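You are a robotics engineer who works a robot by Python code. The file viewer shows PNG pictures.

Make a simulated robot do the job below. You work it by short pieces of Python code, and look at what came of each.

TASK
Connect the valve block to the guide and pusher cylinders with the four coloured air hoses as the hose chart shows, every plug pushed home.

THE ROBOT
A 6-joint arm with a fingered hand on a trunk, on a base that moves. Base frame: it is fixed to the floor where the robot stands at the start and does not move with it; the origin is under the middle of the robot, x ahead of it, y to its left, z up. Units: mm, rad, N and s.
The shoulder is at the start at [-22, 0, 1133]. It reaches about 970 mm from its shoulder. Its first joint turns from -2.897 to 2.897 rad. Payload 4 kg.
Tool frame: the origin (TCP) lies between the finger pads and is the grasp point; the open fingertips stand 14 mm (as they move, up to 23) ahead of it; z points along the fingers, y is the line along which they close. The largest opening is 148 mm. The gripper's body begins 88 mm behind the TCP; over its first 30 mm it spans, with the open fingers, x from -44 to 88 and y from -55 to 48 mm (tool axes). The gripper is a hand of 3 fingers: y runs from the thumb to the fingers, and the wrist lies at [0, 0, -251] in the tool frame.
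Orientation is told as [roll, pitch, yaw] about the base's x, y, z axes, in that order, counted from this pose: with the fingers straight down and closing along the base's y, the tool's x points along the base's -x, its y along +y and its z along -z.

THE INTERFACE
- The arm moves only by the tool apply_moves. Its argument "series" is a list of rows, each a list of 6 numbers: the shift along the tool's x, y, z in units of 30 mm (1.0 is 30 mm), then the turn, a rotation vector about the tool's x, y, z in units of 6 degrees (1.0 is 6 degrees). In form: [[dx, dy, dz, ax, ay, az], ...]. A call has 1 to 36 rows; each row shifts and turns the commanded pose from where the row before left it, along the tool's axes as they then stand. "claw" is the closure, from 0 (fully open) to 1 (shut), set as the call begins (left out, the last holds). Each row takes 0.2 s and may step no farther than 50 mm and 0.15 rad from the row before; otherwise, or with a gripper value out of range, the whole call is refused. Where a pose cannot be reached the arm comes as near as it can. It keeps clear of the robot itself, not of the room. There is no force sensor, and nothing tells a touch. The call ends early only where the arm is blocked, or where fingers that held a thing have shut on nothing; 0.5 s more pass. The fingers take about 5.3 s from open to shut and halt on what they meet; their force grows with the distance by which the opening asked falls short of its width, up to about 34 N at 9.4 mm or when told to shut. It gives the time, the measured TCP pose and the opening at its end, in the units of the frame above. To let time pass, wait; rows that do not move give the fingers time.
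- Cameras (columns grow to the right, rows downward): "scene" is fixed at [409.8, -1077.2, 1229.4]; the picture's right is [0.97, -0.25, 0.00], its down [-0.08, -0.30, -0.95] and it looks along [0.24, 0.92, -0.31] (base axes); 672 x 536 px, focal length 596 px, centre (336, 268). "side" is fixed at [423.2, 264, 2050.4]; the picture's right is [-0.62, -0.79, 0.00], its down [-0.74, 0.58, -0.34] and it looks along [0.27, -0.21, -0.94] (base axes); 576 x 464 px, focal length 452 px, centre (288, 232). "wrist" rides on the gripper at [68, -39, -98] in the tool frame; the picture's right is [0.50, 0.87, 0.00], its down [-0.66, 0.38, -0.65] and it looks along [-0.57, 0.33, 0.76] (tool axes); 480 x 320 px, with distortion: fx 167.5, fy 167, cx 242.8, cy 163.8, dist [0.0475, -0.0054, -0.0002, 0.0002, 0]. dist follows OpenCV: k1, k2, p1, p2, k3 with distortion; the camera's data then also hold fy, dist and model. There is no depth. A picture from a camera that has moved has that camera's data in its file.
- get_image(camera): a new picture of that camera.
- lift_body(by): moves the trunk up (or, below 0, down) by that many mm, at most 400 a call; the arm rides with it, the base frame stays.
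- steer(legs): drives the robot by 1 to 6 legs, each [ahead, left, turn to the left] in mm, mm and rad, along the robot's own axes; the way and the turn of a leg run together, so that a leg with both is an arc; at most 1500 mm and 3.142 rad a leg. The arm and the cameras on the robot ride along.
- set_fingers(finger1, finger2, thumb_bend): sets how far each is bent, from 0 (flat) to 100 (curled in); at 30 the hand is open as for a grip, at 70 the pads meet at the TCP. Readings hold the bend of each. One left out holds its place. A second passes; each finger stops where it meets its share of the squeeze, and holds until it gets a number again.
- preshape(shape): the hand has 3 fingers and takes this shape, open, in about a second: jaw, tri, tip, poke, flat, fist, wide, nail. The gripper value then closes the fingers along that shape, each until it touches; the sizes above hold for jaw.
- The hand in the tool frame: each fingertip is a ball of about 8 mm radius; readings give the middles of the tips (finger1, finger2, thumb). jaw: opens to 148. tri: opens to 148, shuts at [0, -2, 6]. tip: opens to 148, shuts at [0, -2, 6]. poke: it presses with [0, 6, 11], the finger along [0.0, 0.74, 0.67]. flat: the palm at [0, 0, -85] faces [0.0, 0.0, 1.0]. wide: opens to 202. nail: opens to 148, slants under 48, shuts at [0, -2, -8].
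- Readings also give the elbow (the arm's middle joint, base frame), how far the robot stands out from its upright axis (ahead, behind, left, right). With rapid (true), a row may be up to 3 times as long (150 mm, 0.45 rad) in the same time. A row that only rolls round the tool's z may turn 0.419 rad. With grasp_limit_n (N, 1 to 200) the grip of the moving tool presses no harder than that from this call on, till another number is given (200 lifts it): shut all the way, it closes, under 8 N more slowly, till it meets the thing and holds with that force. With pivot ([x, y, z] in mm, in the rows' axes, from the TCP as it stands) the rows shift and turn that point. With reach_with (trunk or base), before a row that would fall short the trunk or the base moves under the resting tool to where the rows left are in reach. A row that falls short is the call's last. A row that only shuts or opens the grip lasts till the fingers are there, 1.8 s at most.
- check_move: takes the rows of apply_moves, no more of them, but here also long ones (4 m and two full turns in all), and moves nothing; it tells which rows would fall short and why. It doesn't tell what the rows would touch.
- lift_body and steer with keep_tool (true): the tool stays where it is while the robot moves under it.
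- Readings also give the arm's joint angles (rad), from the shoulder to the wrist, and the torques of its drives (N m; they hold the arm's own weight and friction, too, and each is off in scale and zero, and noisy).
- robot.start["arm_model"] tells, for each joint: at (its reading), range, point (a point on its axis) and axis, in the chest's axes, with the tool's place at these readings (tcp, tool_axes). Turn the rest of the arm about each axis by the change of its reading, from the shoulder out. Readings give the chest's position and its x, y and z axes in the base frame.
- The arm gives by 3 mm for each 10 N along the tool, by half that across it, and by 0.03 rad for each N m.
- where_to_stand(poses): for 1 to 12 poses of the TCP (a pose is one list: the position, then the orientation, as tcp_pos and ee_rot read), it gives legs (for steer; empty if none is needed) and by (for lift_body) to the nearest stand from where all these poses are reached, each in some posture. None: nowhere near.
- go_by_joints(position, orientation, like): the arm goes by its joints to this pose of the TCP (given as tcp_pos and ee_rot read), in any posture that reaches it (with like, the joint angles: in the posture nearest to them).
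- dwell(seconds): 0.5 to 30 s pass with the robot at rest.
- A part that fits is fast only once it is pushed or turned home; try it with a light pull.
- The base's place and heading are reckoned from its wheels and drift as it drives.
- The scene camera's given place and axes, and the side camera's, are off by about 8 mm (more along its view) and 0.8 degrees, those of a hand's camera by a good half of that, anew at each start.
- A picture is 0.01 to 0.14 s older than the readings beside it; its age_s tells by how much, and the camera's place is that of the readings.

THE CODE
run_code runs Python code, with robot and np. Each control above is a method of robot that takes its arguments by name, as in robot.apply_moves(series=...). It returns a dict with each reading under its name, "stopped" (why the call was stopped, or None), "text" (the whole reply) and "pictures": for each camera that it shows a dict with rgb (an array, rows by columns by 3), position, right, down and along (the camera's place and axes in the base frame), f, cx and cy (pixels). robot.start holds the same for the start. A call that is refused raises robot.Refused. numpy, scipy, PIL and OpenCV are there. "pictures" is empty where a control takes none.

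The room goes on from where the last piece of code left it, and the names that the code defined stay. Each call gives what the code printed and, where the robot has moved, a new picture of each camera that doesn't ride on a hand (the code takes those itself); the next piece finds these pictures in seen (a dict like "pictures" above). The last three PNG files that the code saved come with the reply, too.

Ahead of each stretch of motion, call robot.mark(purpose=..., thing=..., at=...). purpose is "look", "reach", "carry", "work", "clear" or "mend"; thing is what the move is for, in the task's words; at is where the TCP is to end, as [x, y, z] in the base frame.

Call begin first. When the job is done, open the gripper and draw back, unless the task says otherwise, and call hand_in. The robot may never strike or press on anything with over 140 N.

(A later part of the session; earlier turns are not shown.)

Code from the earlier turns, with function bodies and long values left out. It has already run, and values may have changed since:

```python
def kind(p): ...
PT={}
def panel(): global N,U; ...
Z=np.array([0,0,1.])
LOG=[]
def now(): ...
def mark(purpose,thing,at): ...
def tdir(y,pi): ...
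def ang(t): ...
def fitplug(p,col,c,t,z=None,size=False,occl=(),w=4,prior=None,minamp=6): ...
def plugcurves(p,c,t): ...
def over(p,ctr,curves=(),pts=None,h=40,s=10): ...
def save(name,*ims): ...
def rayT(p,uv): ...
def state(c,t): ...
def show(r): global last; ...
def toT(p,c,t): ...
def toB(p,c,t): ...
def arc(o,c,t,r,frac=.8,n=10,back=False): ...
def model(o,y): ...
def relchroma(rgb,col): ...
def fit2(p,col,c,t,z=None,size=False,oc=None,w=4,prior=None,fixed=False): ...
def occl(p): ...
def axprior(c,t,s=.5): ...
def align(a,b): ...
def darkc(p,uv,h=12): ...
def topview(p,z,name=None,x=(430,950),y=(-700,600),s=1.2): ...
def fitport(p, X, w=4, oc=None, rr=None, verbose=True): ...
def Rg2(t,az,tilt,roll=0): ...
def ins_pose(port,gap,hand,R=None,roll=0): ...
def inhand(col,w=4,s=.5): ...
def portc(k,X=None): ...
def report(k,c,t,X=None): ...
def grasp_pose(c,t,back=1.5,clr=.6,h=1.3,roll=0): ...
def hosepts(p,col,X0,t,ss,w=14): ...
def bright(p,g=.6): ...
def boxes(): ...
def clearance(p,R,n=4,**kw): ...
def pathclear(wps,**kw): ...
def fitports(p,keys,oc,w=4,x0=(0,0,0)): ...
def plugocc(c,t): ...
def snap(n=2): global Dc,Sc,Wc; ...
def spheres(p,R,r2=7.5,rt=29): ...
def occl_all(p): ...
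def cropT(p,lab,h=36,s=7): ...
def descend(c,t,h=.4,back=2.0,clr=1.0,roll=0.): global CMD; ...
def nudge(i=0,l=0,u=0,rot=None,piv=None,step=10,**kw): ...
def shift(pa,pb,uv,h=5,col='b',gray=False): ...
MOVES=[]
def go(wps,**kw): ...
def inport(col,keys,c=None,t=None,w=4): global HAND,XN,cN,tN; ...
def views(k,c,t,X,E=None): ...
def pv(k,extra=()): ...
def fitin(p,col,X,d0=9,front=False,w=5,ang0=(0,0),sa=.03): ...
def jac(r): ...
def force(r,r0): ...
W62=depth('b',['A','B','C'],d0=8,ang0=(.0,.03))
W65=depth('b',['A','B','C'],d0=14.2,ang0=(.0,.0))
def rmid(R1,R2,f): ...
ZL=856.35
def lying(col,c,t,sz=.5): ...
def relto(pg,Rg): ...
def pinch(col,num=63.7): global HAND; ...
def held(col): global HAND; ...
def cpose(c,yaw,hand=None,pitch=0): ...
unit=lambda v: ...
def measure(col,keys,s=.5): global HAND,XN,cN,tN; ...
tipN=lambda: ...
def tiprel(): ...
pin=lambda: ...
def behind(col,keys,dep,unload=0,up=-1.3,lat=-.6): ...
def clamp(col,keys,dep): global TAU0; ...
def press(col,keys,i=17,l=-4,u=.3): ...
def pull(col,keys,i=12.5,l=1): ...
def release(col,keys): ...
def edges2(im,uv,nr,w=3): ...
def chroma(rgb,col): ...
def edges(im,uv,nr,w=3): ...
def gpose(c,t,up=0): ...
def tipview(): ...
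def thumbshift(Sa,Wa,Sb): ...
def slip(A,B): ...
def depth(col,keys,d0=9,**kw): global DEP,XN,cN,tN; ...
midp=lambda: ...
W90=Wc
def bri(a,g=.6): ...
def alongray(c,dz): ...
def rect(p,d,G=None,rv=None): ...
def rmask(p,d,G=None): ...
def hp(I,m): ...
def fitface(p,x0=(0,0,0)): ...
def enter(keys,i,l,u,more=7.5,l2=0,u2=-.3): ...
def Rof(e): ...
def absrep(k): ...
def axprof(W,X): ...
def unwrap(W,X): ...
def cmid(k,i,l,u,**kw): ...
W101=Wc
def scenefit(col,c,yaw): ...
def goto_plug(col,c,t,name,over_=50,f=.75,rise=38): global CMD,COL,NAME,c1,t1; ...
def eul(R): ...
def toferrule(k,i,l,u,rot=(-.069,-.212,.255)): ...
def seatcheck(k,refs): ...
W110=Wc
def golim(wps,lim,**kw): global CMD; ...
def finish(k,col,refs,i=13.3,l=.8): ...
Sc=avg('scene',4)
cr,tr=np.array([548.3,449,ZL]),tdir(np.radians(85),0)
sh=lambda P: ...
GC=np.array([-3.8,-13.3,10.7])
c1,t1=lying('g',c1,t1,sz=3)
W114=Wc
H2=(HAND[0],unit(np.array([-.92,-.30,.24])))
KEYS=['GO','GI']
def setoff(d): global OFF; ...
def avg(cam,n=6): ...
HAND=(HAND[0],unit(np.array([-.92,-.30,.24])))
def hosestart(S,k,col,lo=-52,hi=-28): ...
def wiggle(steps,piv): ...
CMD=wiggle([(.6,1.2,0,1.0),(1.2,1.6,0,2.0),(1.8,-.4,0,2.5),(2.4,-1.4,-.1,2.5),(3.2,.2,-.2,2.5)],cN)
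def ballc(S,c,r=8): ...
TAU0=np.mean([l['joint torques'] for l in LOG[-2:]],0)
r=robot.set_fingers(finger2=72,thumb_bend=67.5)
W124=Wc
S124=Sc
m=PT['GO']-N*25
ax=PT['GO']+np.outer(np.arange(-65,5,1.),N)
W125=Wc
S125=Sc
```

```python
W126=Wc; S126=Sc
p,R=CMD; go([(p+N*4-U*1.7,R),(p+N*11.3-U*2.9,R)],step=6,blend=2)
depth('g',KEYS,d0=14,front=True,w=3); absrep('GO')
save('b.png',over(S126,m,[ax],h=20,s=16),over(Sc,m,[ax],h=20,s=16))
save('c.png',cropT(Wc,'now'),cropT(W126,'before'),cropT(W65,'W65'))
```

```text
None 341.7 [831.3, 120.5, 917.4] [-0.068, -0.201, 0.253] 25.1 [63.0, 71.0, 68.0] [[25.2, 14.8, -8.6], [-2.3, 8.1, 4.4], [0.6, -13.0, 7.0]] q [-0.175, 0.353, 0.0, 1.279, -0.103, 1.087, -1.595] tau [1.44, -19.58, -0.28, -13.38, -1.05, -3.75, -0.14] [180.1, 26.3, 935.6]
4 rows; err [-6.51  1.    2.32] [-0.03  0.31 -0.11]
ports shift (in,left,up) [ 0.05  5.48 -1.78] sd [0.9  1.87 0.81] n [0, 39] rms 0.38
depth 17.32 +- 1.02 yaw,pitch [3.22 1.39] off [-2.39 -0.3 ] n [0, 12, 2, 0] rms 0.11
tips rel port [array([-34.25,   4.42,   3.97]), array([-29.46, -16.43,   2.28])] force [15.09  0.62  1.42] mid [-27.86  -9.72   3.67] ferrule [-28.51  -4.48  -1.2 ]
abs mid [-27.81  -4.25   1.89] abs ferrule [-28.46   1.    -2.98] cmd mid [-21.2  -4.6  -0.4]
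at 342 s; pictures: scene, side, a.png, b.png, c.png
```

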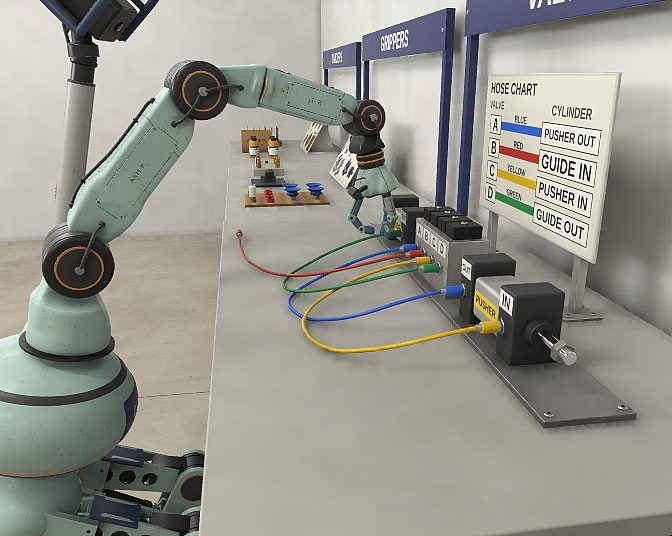

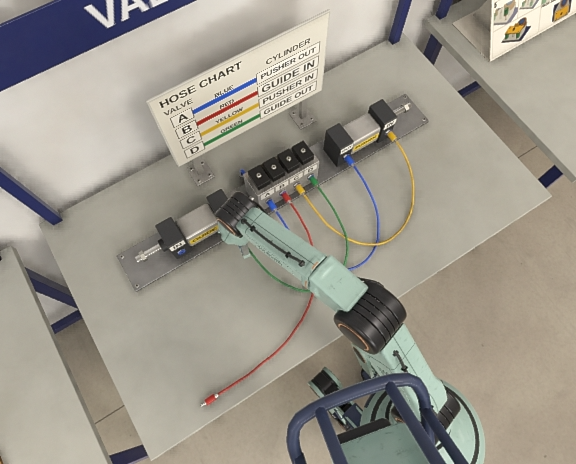

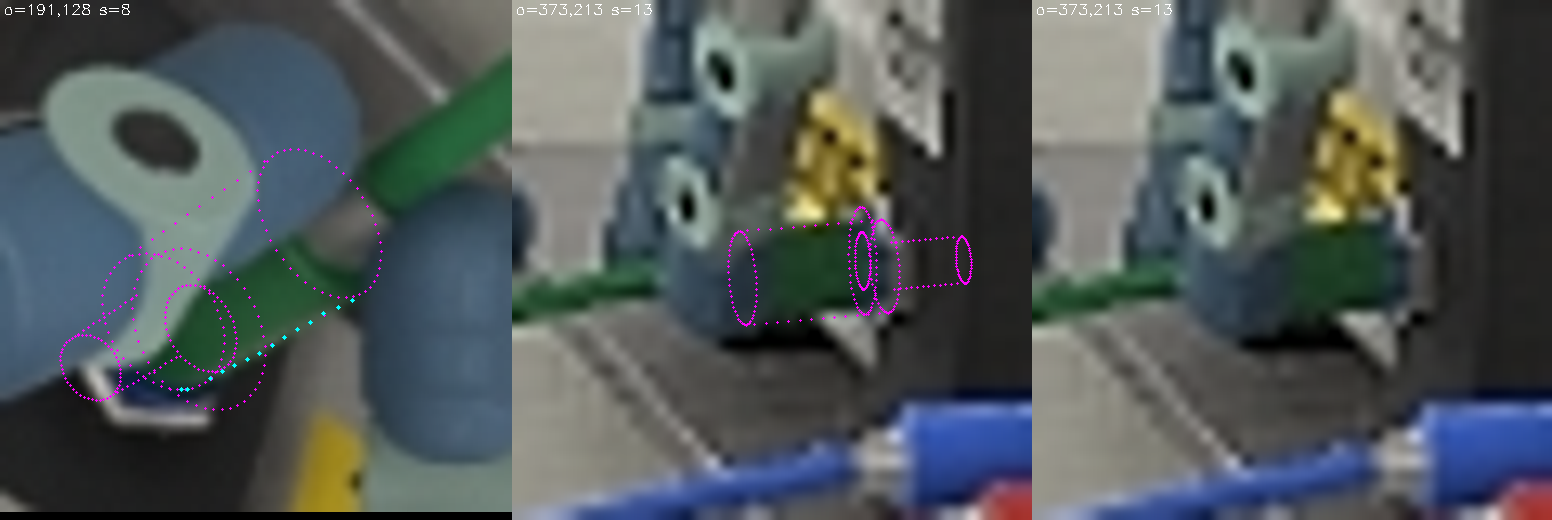

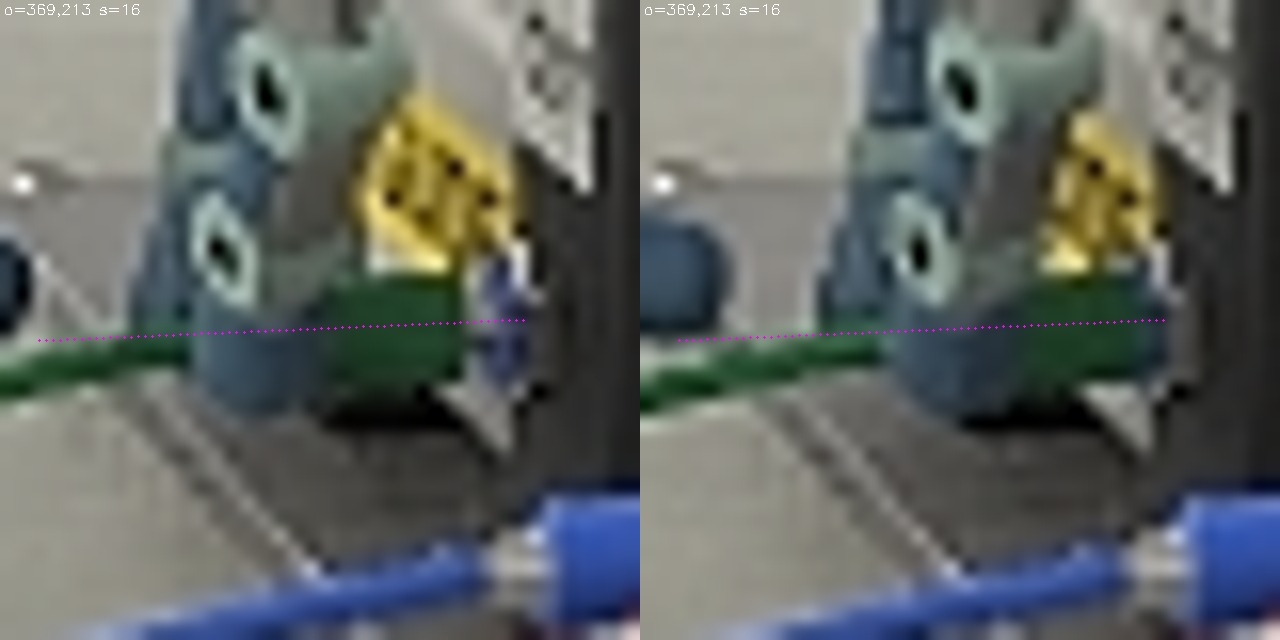

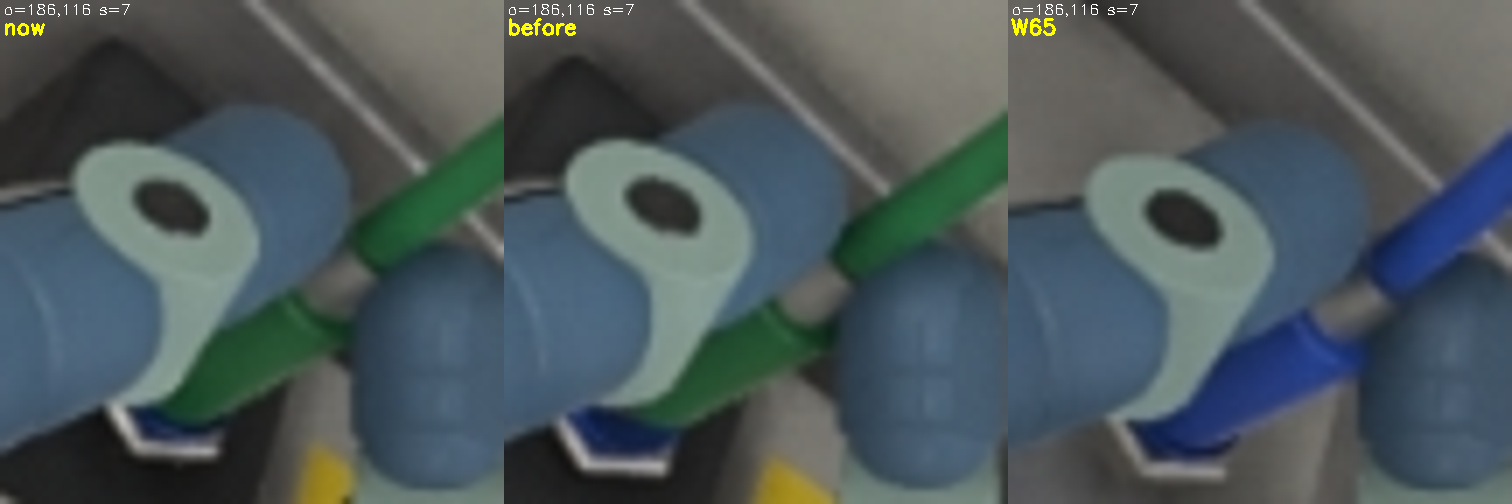

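```python
W127=Wc; S127=Sc
nudge(2.6,-.2,-.4,step=6)
depth('g',KEYS,d0=14,front=True,w=3); absrep('GO')
save('b.png',over(S127,m,[ax],h=20,s=16),over(Sc,m,[ax],h=20,s=16))
save('c.png',cropT(Wc,'now'),cropT(W127,'before'),cropT(W65,'W65'))
```

```text
None 342.3 [832.1, 119.3, 917.2] [-0.068, -0.199, 0.253] 24.8 [63.0, 71.0, 68.0] [[25.2, 14.8, -8.6], [-2.3, 8.1, 4.4], [0.0, -12.7, 6.0]] q [-0.171, 0.358, 0.0, 1.271, -0.101, 1.093, -1.597] tau [2.36, -20.3, -0.18, -15.09, -1.42, -5.17, -0.22] [179.8, 24.2, 934.6]
2 rows; err [-7.48 -0.13  1.47] [-0.13  0.5  -0.2 ]
ports shift (in,left,up) [ 0.18  2.6  -2.52] sd [0.87 1.81 0.79] n [0, 36] rms 0.32
depth 16.90 +- 0.87 yaw,pitch [3.71 1.3 ] off [-0.6  -0.24] n [0, 10, 3, 0] rms 0.12
tips rel port [array([-32.64,   5.87,   3.44]), array([-27.65, -14.51,   2.86])] force [20.91  0.63  1.77] mid [-26.28  -8.29   3.15] ferrule [-28.91  -3.03  -1.1 ]
abs mid [-26.09  -5.68   0.63] abs ferrule [-28.73  -0.42  -3.62] cmd mid [-18.6  -4.8  -0.8]
at 342 s; pictures: scene, side, a.png, b.png, c.png
```

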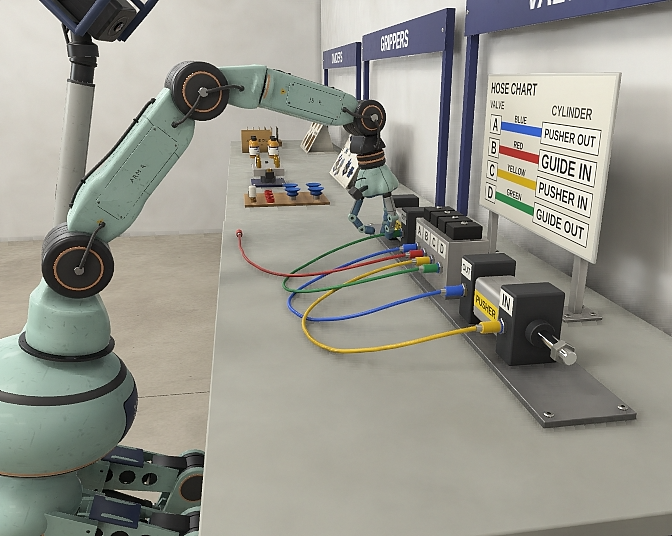

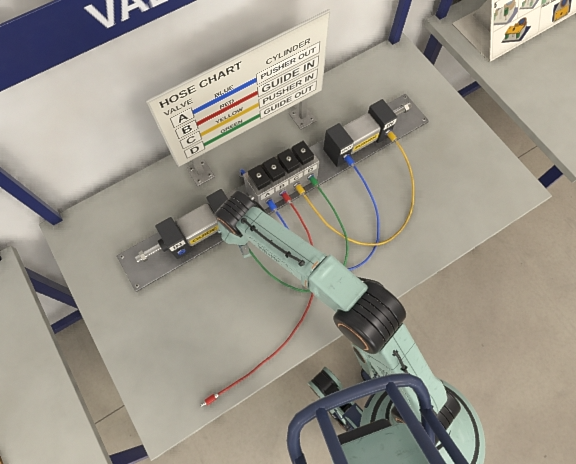

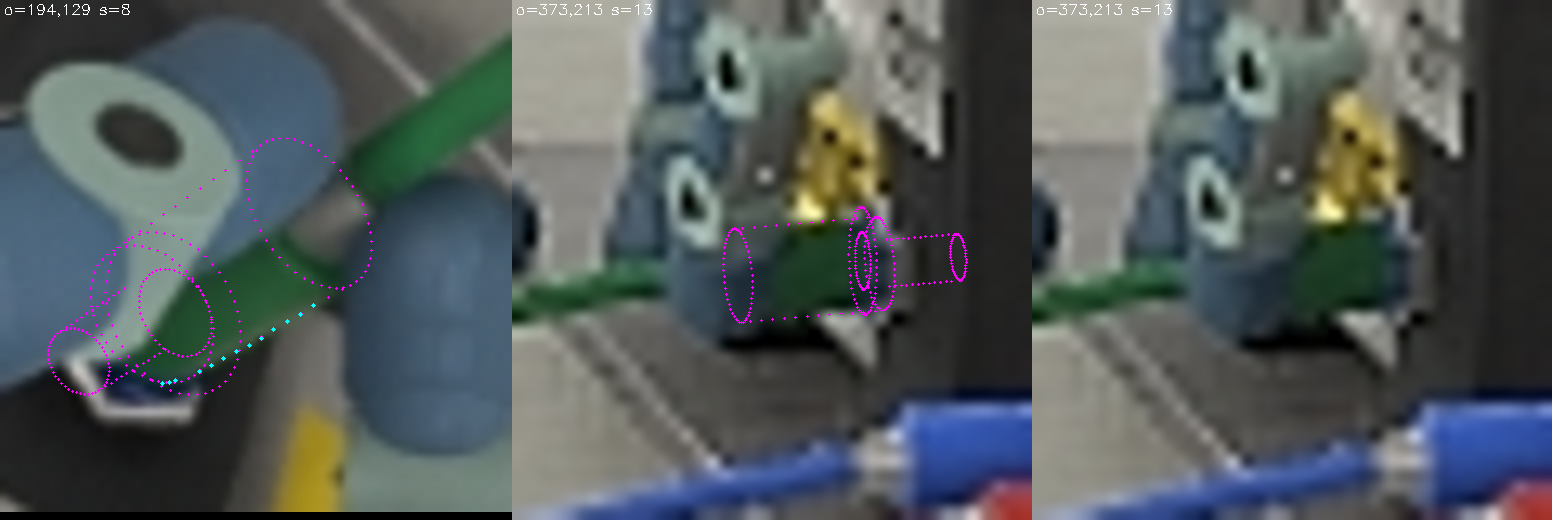

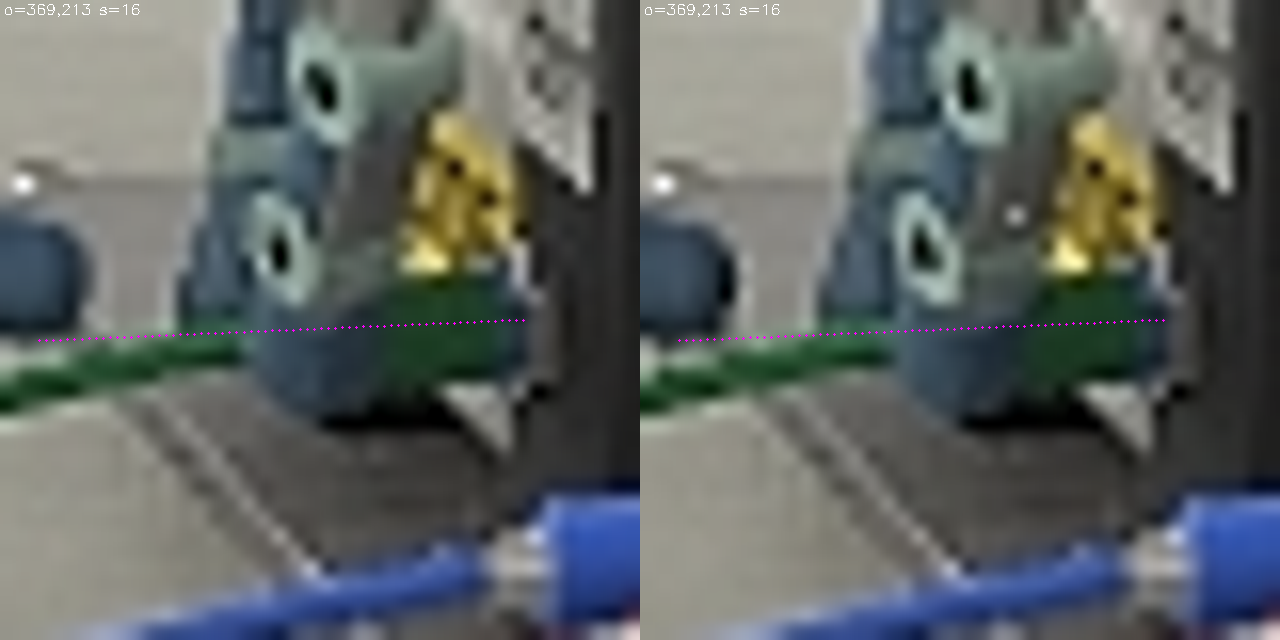

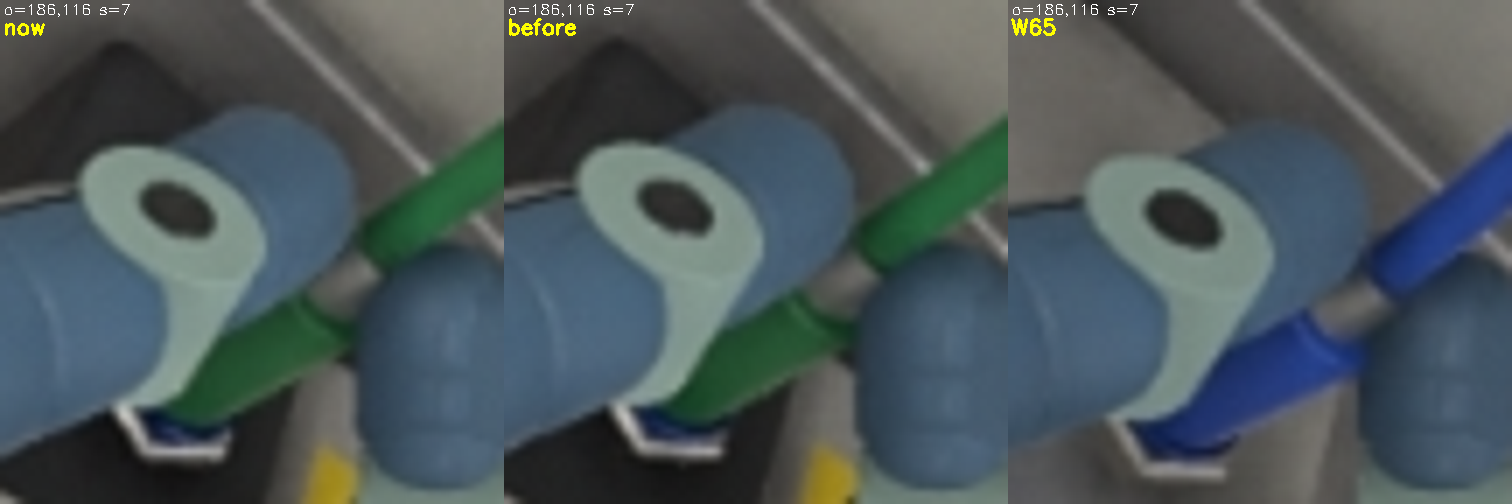

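```python
finish('GO','g',[(W90,'D'),(W101,'B')],i=14,l=1.5)
```

```text
None 343.3 [826.6, 121.7, 916.5] [-0.067, -0.209, 0.258] 27.2 [63.0, 71.0, 68.0] [[25.2, 14.8, -8.6], [-4.9, 4.7, 5.6], [-0.1, -15.8, 8.0]] q [-0.18, 0.326, 0.0, 1.321, -0.106, 1.059, -1.592] tau [1.9, -19.17, -0.25, -7.38, -0.83, 0.06, -0.01] [182.3, 26.8, 934.9]
3 rows; err [ 0.51 -0.63  1.61] [-0.09 -0.03  0.22]
pull [ 0.16 -3.45 -0.84]
at 343 s; pictures: scene, side, c.png
```

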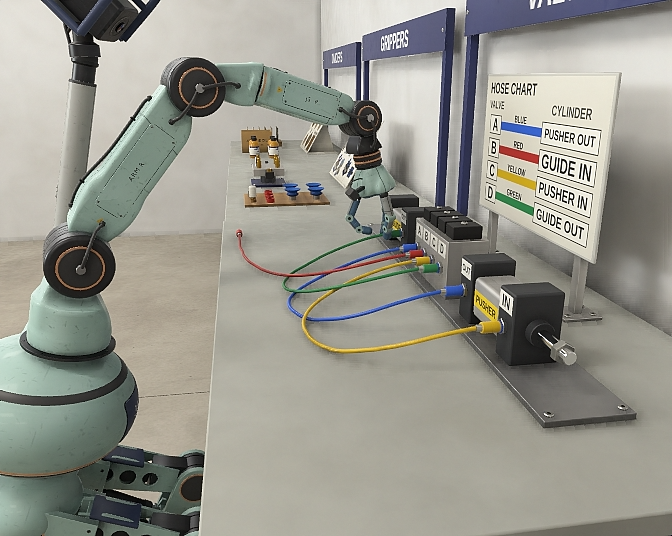

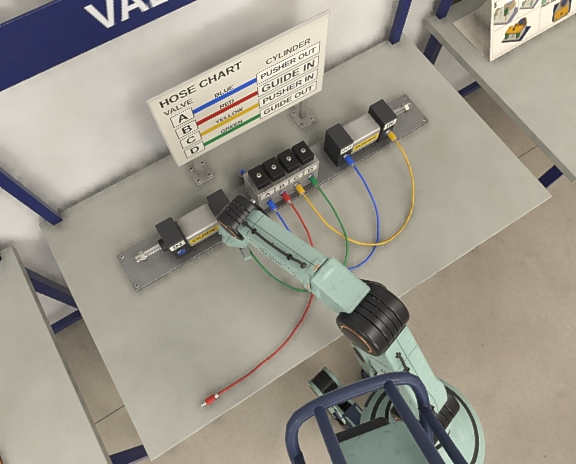

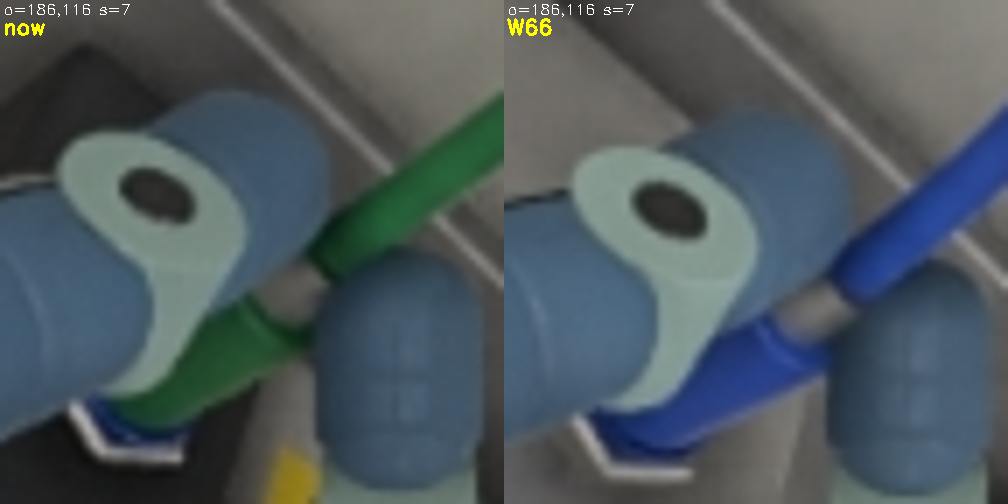

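```python
finish('GO','g',[(W90,'D'),(W101,'B')],i=2.2,l=1.2)
```

```text
None 343.9 [824.9, 122.2, 916.6] [-0.068, -0.21, 0.258] 28.4 [63.0, 71.0, 67.0] [[25.2, 14.8, -8.6], [-6.1, 2.9, 5.0], [-0.8, -16.7, 8.1]] q [-0.183, 0.321, 0.0, 1.335, -0.11, 1.051, -1.588] tau [1.4, -18.61, -0.3, -6.49, -0.79, 0.65, 0.07] [182.3, 26.7, 934.9]
1 rows; err [-0.73  0.33 -1.5 ] [-0.05 -0.15  0.3 ]
pull [-2.04 -3.84 -1.42]
None 345.0 [823.6, 122.8, 916.1] [-0.069, -0.209, 0.255] 43.4 [63.0, 66.0, 56.0] [[25.2, 14.8, -8.6], [-14.5, 7.0, 5.7], [0.3, -35.6, 7.0]] q [-0.182, 0.321, 0.0, 1.339, -0.11, 1.052, -1.587] tau [-0.07, -19.2, -0.21, -7.98, -0.15, -0.22, 0.03] [182.2, 26.4, 934.9]
ports shift (in,left,up) [ 0.67  1.98 -1.39] sd [1.03 1.97 0.79] n [0, 44] rms 0.44
depth 15.82 +- 0.54 yaw,pitch [2.4  1.42] off [-0.34  0.38] n [12, 12, 24, 4] rms 0.12
tips rel port [array([-29.49,  12.52,   1.72]), array([-28.75, -32.57,   0.36])] force [ 0.19 -0.12 -0.22] mid [-34.91  -4.68   0.15] ferrule [-30.04  -1.93  -0.56]
(-34.4, -34.0)
D 43.7 peaks [-30.7 -21.3   2.9   9.8]
B 43.8 peaks [-30.6 -21.3  10. ]
GO 41.8 peaks [-25.4  -1.3   5.5]
at 345 s; pictures: scene, side, c.png, a.png, b.png
```

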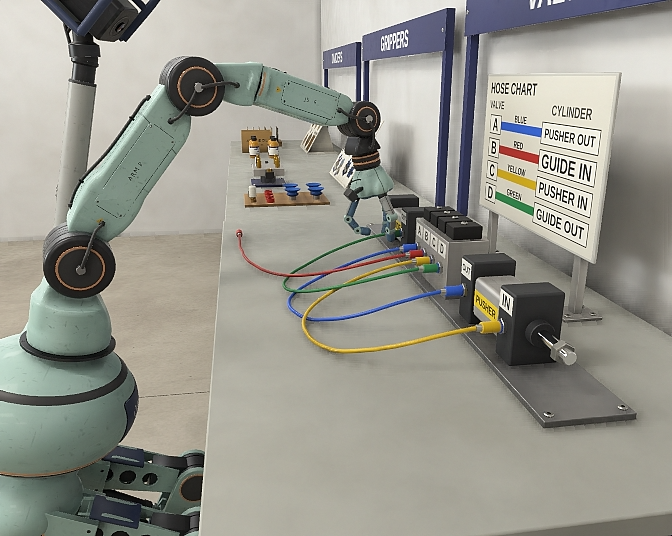

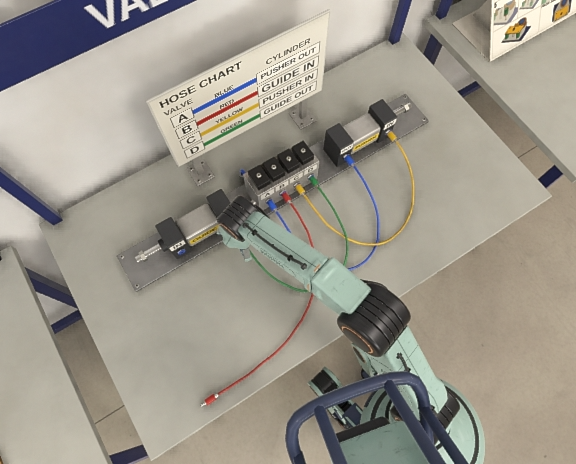

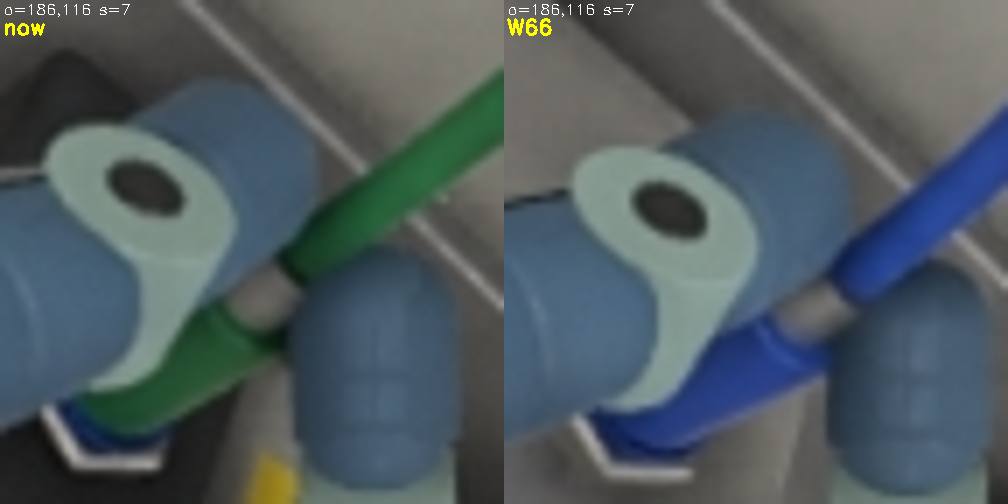

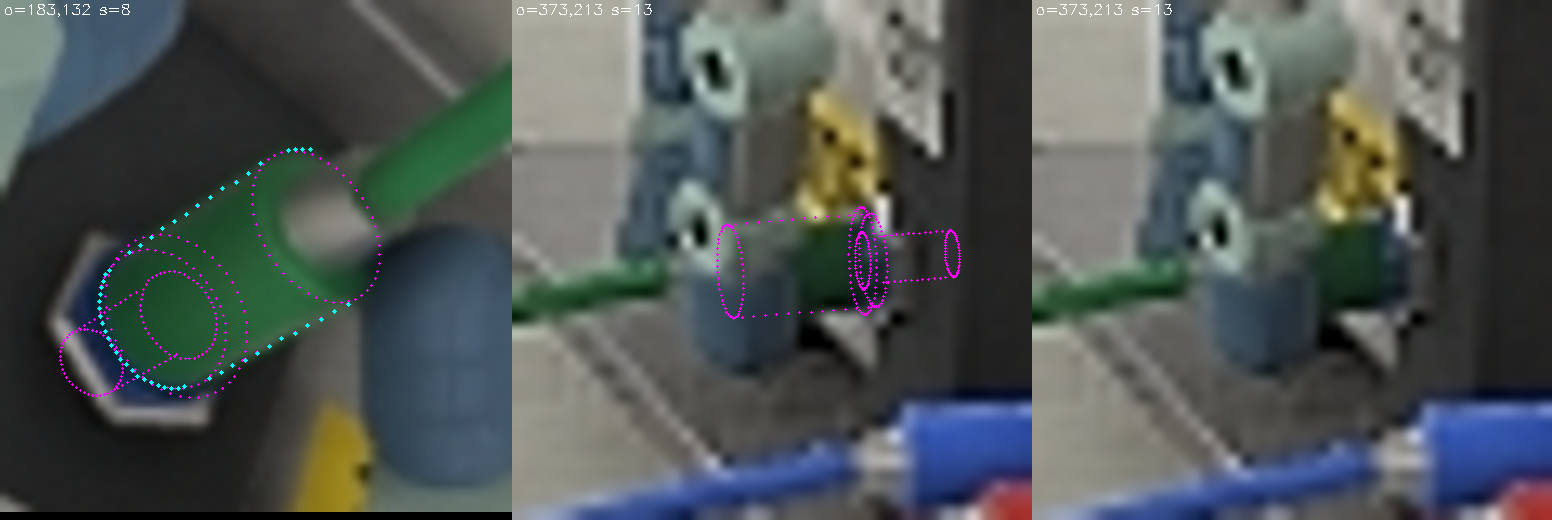

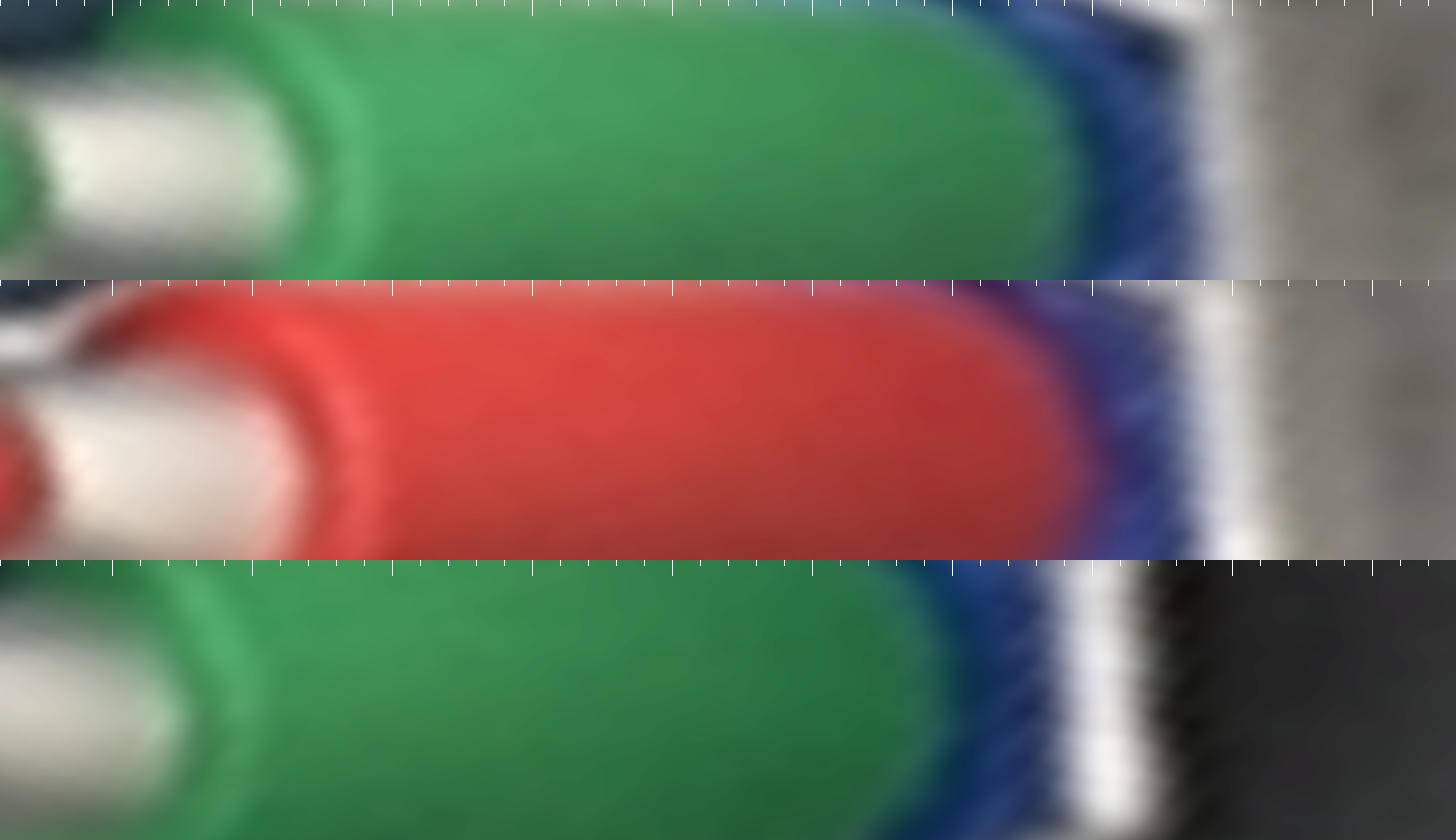

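```python
W128=Wc
Dc=avg('side',8); Sc=avg('scene',8)
topview(Dc,ZL,'a.png',x=(470,620),y=(310,480),s=6)
topview(Dc,ZL,'b.png',x=(460,960),y=(-250,560),s=1.6)
print(ZL,cr,tr)
c,t,E=scenefit('r',[540,405],85); print(c,np.degrees(ang(t)))
c2,t2,E2=fitplug(Dc,'r',np.array([540,405,ZL]),tdir(np.radians(85),0),w=4,prior=lambda y:[y[4]/.002,(y[2]-ZL)/.05])
save('c.png',over(Sc,c,plugcurves(Sc,c,t),E,h=16,s=16),over(Dc,c2,plugcurves(Dc,c2,t2),E2,h=16,s=16),over(Dc,c2,h=16,s=16))
```

```text
856.35 [548.3  449.   856.35] [0.09 1.   0.  ]
plug r [537.26 425.53 856.35] [88.25 -0.  ] [ 8.  25.4] n 40 rms px 0.38 sd [0.27 1.36 0.05] [1.52 0.11]
plug r [536.96 426.29 856.35] [85.12 -0.  ] [ 8.  25.4] n 40 rms px 0.27 sd [0.22 1.23 0.05] [1.12 0.11]
[536.96 426.29 856.35] [85.12 -0.  ]
plug r [537.07 416.65 856.35] [87.47  0.  ] [ 8.  25.4] n 40 rms px 0.25 sd [0.16 0.24 0.05] [1.25 0.11]
at 345 s; pictures: a.png, b.png, c.png
```

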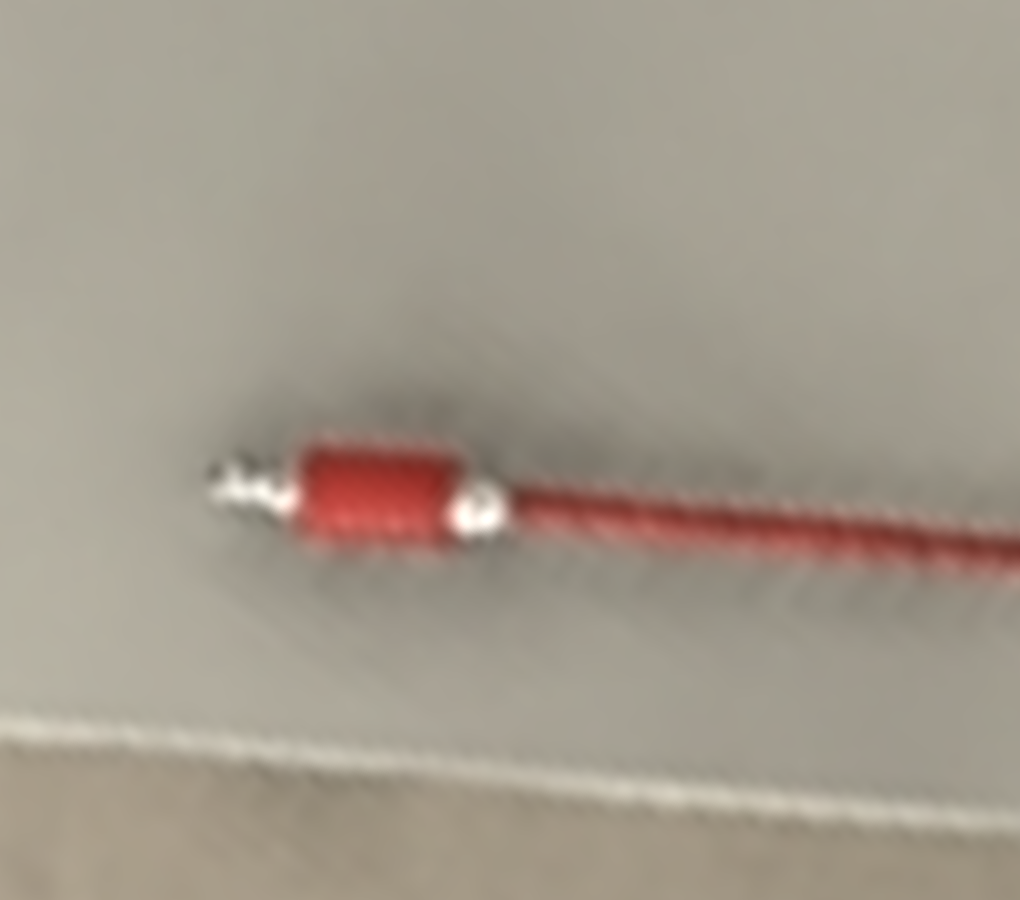

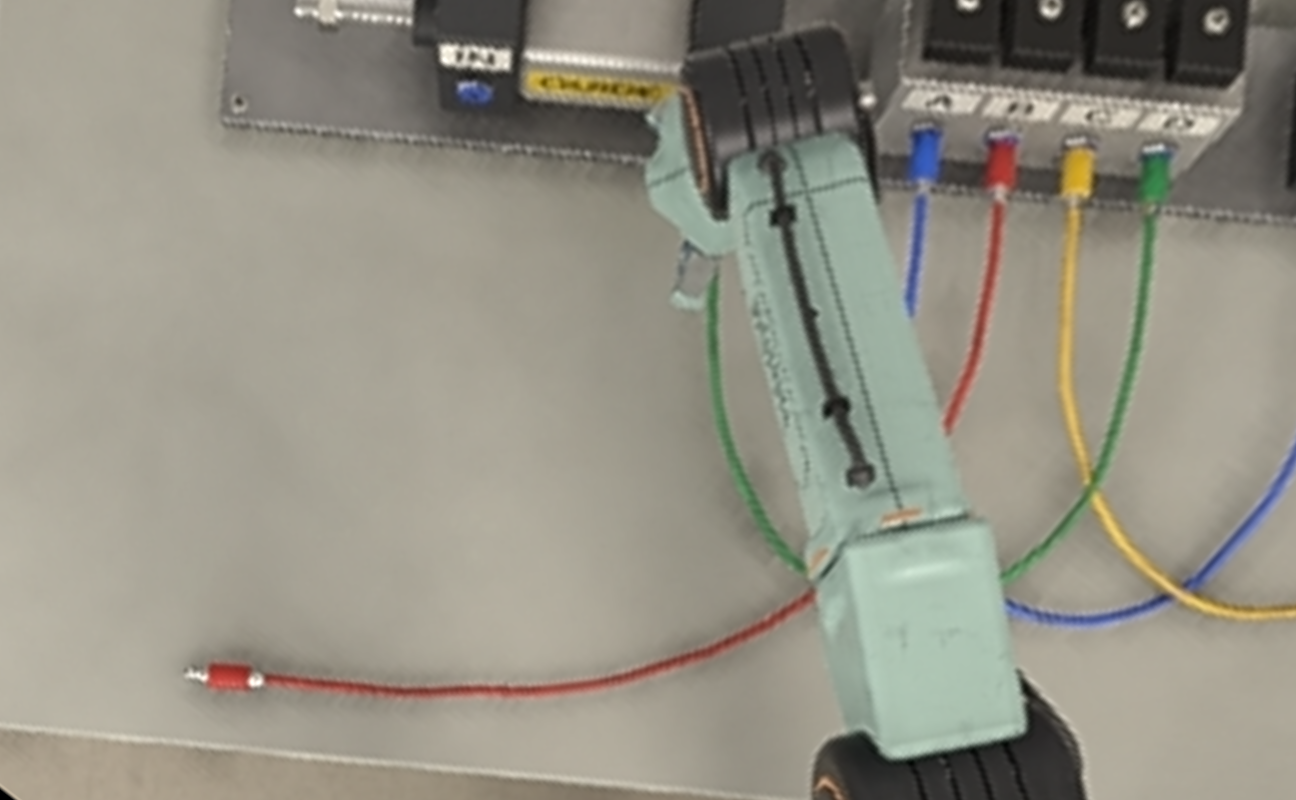

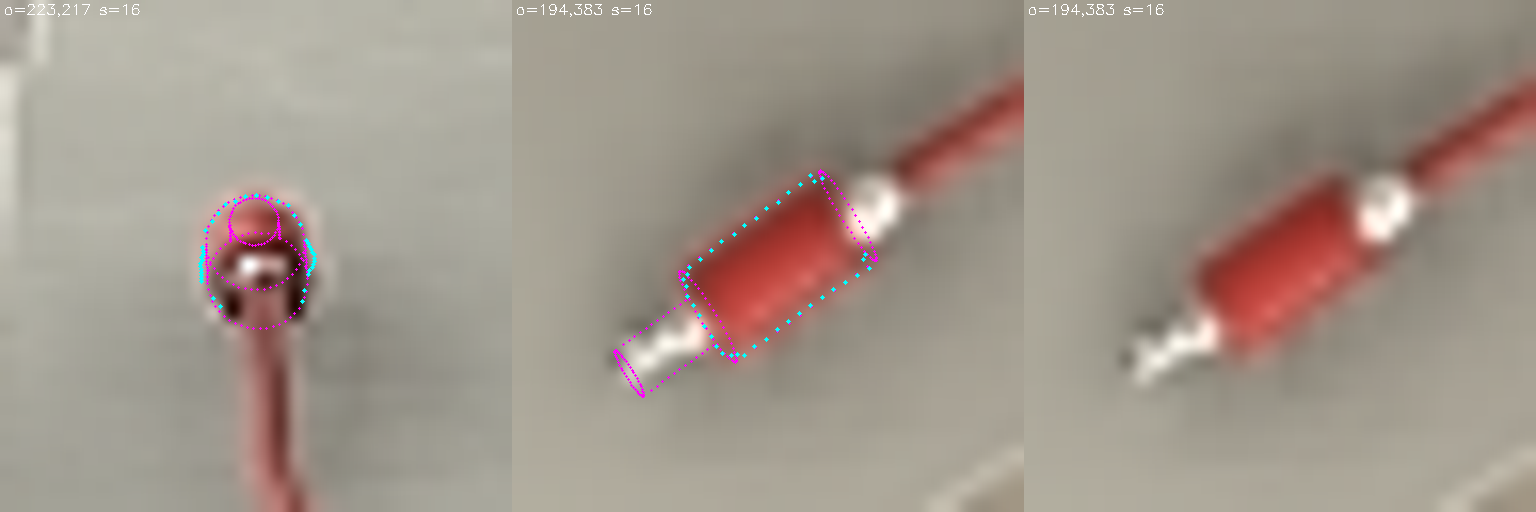

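```python
for M in MOVES[-22:-10]:
    print([ (np.round(w[0],1).tolist()) for w in M['wps']],'act',M['n1'][0],'err',M['n1'][0]-M['c1'][0])
print(c1,t1,GC,HAND,H2)
cr=np.array([537.1,416.7,858.0]); tr=tdir(np.radians(85.5),0)
CMD=now(); p,R=CMD; ph,Rh=gpose(cr,tr,17)
wps=[(p+Z*38-N*6+U*3,R),(ph*.75+p*.25+Z*50,rmid(R,Rh,.8)),(ph,Rh)]
print(pathclear(wps,rt=33,r2=14)); go(wps,step=45,astep=.14,blend=10,check=True)
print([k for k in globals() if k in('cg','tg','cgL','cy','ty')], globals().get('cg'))
```

```text
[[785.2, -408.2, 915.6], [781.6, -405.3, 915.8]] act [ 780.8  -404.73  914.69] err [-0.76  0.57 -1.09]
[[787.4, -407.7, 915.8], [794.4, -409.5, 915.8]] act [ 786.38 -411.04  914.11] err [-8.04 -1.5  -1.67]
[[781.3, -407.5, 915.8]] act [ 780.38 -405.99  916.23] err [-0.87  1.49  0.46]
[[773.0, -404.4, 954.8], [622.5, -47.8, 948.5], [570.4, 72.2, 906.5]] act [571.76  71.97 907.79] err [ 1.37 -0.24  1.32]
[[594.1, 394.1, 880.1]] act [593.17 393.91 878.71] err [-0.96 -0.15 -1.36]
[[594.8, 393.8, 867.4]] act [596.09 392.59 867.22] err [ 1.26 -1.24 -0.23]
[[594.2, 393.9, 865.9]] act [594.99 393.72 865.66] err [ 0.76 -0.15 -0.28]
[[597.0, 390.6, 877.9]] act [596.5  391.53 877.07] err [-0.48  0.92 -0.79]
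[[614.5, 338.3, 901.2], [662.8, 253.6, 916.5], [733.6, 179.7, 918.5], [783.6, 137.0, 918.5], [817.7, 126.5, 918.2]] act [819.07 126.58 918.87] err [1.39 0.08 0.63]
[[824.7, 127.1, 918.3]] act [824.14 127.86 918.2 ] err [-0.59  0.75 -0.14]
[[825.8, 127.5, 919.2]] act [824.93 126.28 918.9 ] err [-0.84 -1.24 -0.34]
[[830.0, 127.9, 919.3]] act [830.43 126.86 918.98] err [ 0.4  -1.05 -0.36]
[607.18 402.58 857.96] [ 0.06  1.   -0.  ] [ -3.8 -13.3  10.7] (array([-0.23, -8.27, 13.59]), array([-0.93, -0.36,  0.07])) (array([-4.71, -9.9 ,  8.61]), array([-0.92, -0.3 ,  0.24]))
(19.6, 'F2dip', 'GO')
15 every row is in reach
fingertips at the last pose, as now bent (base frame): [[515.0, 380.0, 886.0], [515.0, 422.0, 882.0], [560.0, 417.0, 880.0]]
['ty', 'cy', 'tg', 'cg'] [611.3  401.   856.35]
at 345 s; pictures: scene, side
```

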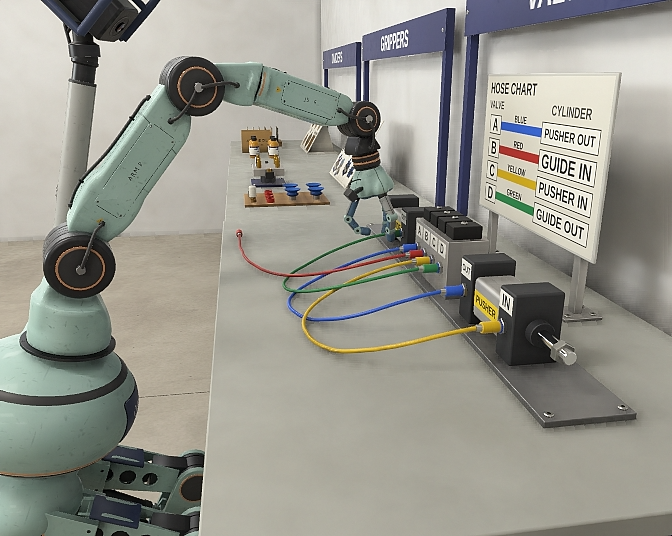

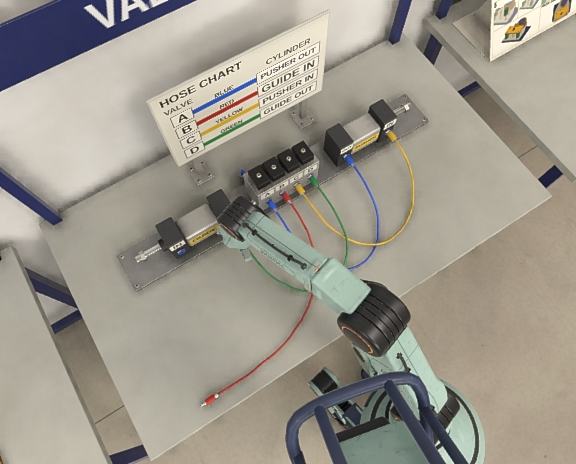

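```python
cr=np.array([536.7,415.9,858.0]); EXTRA=[]; ZL0=ZL; ZL=857.9
goto_plug('r',cr,tr,'red hose plug',over_=42)
```

```text
(19.6, 'F2dip', 'GO')
None 348.3 [523.6, 405.1, 885.6] [-0.061, -0.271, 1.757] 41.4 [63.0, 67.0, 56.0] [[25.2, 14.8, -8.6], [-12.0, 4.9, 5.9], [0.4, -33.4, 6.2]] q [-0.86, 0.091, 0.0, 1.899, 0.007, 0.789, -2.478] tau [-1.1, -13.09, -0.12, -7.67, 0.16, -0.21, -0.03] [182.2, 26.4, 934.9]
14 rows; err [-0.17 -1.96  1.96] [-0.19 -0.2  -0.03]
None 349.1 [523.6, 405.1, 885.6] [-0.061, -0.27, 1.756] 41.3 [63.0, 70.0, 56.0] [[25.2, 14.8, -8.6], [-6.8, 4.1, 5.6], [0.4, -33.4, 6.2]] q [-0.86, 0.091, 0.0, 1.899, 0.009, 0.787, -2.48] tau [-1.15, -13.42, -0.22, -7.4, 0.1, -0.23, -0.03] [182.2, 26.4, 934.9]
plug r [536.54 416.07 858.07] [86.02 -0.01] [ 8.  25.4] n 40 rms px 0.13 sd [0.15 0.49 0.45] [0.42 0.11]
plug r [536.51 416.19 857.98] [86.03 -0.01] [ 8.  25.4] n 40 rms px 0.13 sd [0.12 0.37 0.34] [0.42 0.11]
tips rel plug (fwd,left,up) [array([-41.36,  19.8 ,  28.15]), array([-5.11, 17.41, 23.69]), array([ -2.71, -20.71,  23.4 ])]
in tool free [ -0.86 -12.61  29.51] fused (array([ -0.95, -12.59,  29.63]), array([-0.93, -0.24,  0.27]))
at 349 s; pictures: scene, side, a.png
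```

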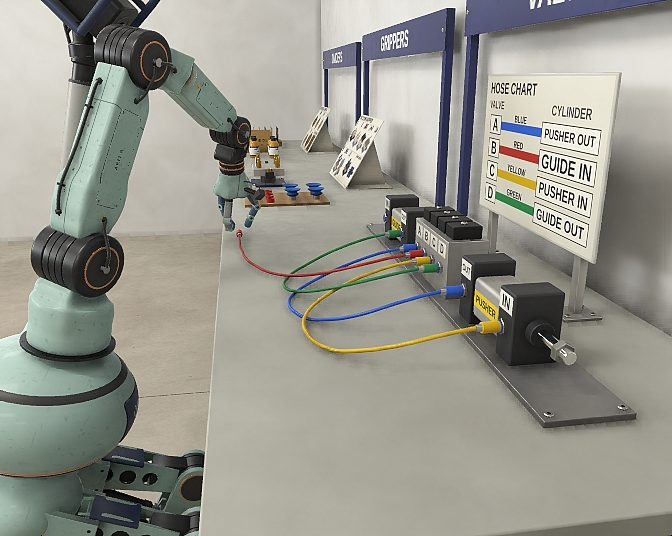

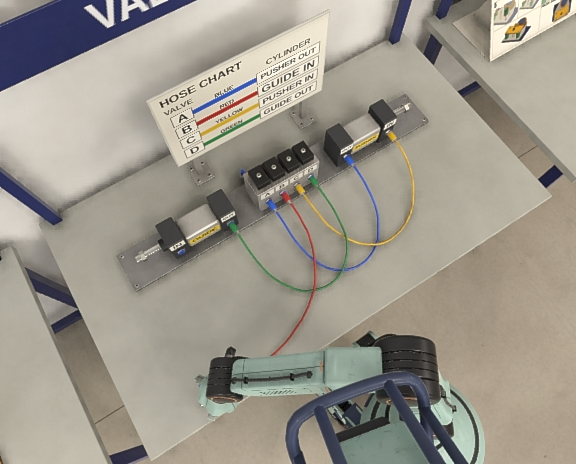

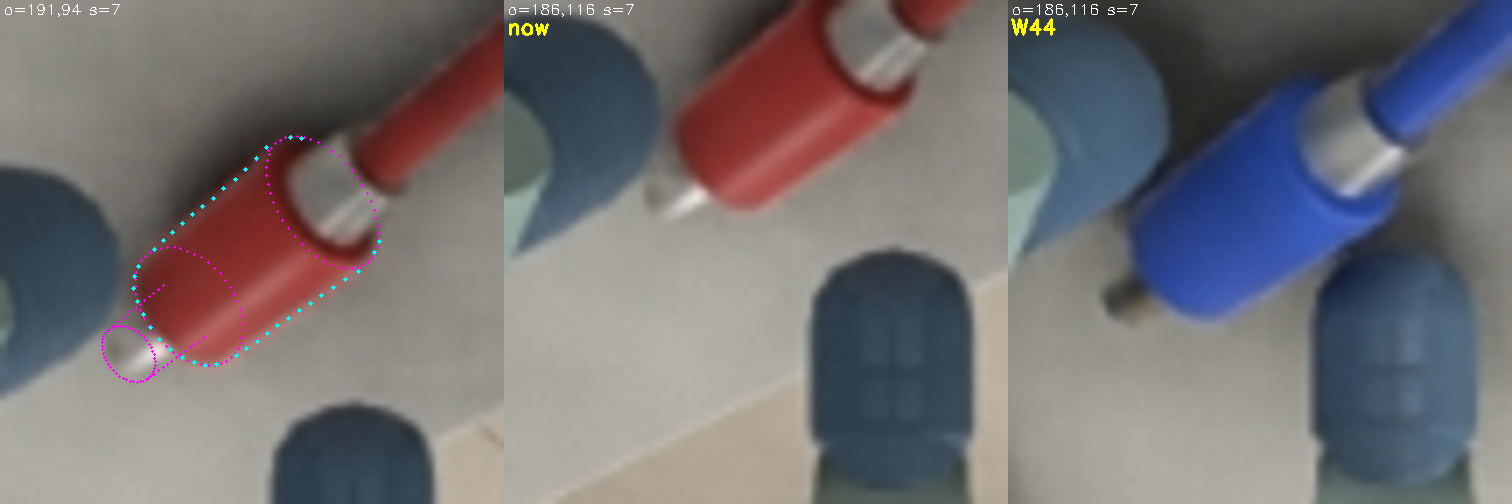

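```python
TAU0=np.mean([l['joint torques'] for l in LOG[-2:]],0)
pg,Rg_=gpose(c1,t1); pr,Rr=relto(pg,Rg_); print(pg,pr)
go([(pg*.4+pr*.6,Rr)],step=8)
c1,t1=lying('r',c1,t1); print('force',force(last,TAU0))
save('b.png',cropT(Wc,'now'),cropT(W114,'W114'),cropT(W110,'W110'))
```

```text
[524.12 407.24 866.49] [524.36 409.27 864.51]
None 350.4 [525.1, 407.5, 865.7] [-0.06, -0.269, 1.764] 41.3 [63.0, 70.0, 56.0] [[25.2, 14.8, -8.6], [-6.8, 4.1, 5.6], [0.4, -33.4, 6.2]] q [-0.853, 0.124, 0.0, 1.916, 0.014, 0.74, -2.499] tau [-1.5, -14.29, -0.31, -6.83, 0.05, -0.3, 0.03] [182.2, 26.4, 934.9]
5 rows; err [ 1.94 -0.79  0.93] [-0.39 -0.4  -0.36]
plug r [537.82 415.44 858.22] [85.6  -0.02] [ 8.  25.4] n 40 rms px 0.14 sd [0.14 0.42 0.33] [0.4  0.12]
plug r [537.78 415.53 858.13] [85.62 -0.02] [ 8.  25.4] n 40 rms px 0.14 sd [0.12 0.36 0.28] [0.4  0.12]
tips rel plug (fwd,left,up) [array([-38.2 ,  18.65,   8.8 ]), array([-1.92, 16.72,  4.27]), array([  0.98, -21.36,   4.04])]
in tool free [ -3.06 -12.31   9.94] fused (array([ -3.13, -12.28,  10.05]), array([-0.93, -0.25,  0.27]))
force [-0.04 -0.16 -0.59]
at 350 s; pictures: scene, side, a.png, b.png
```

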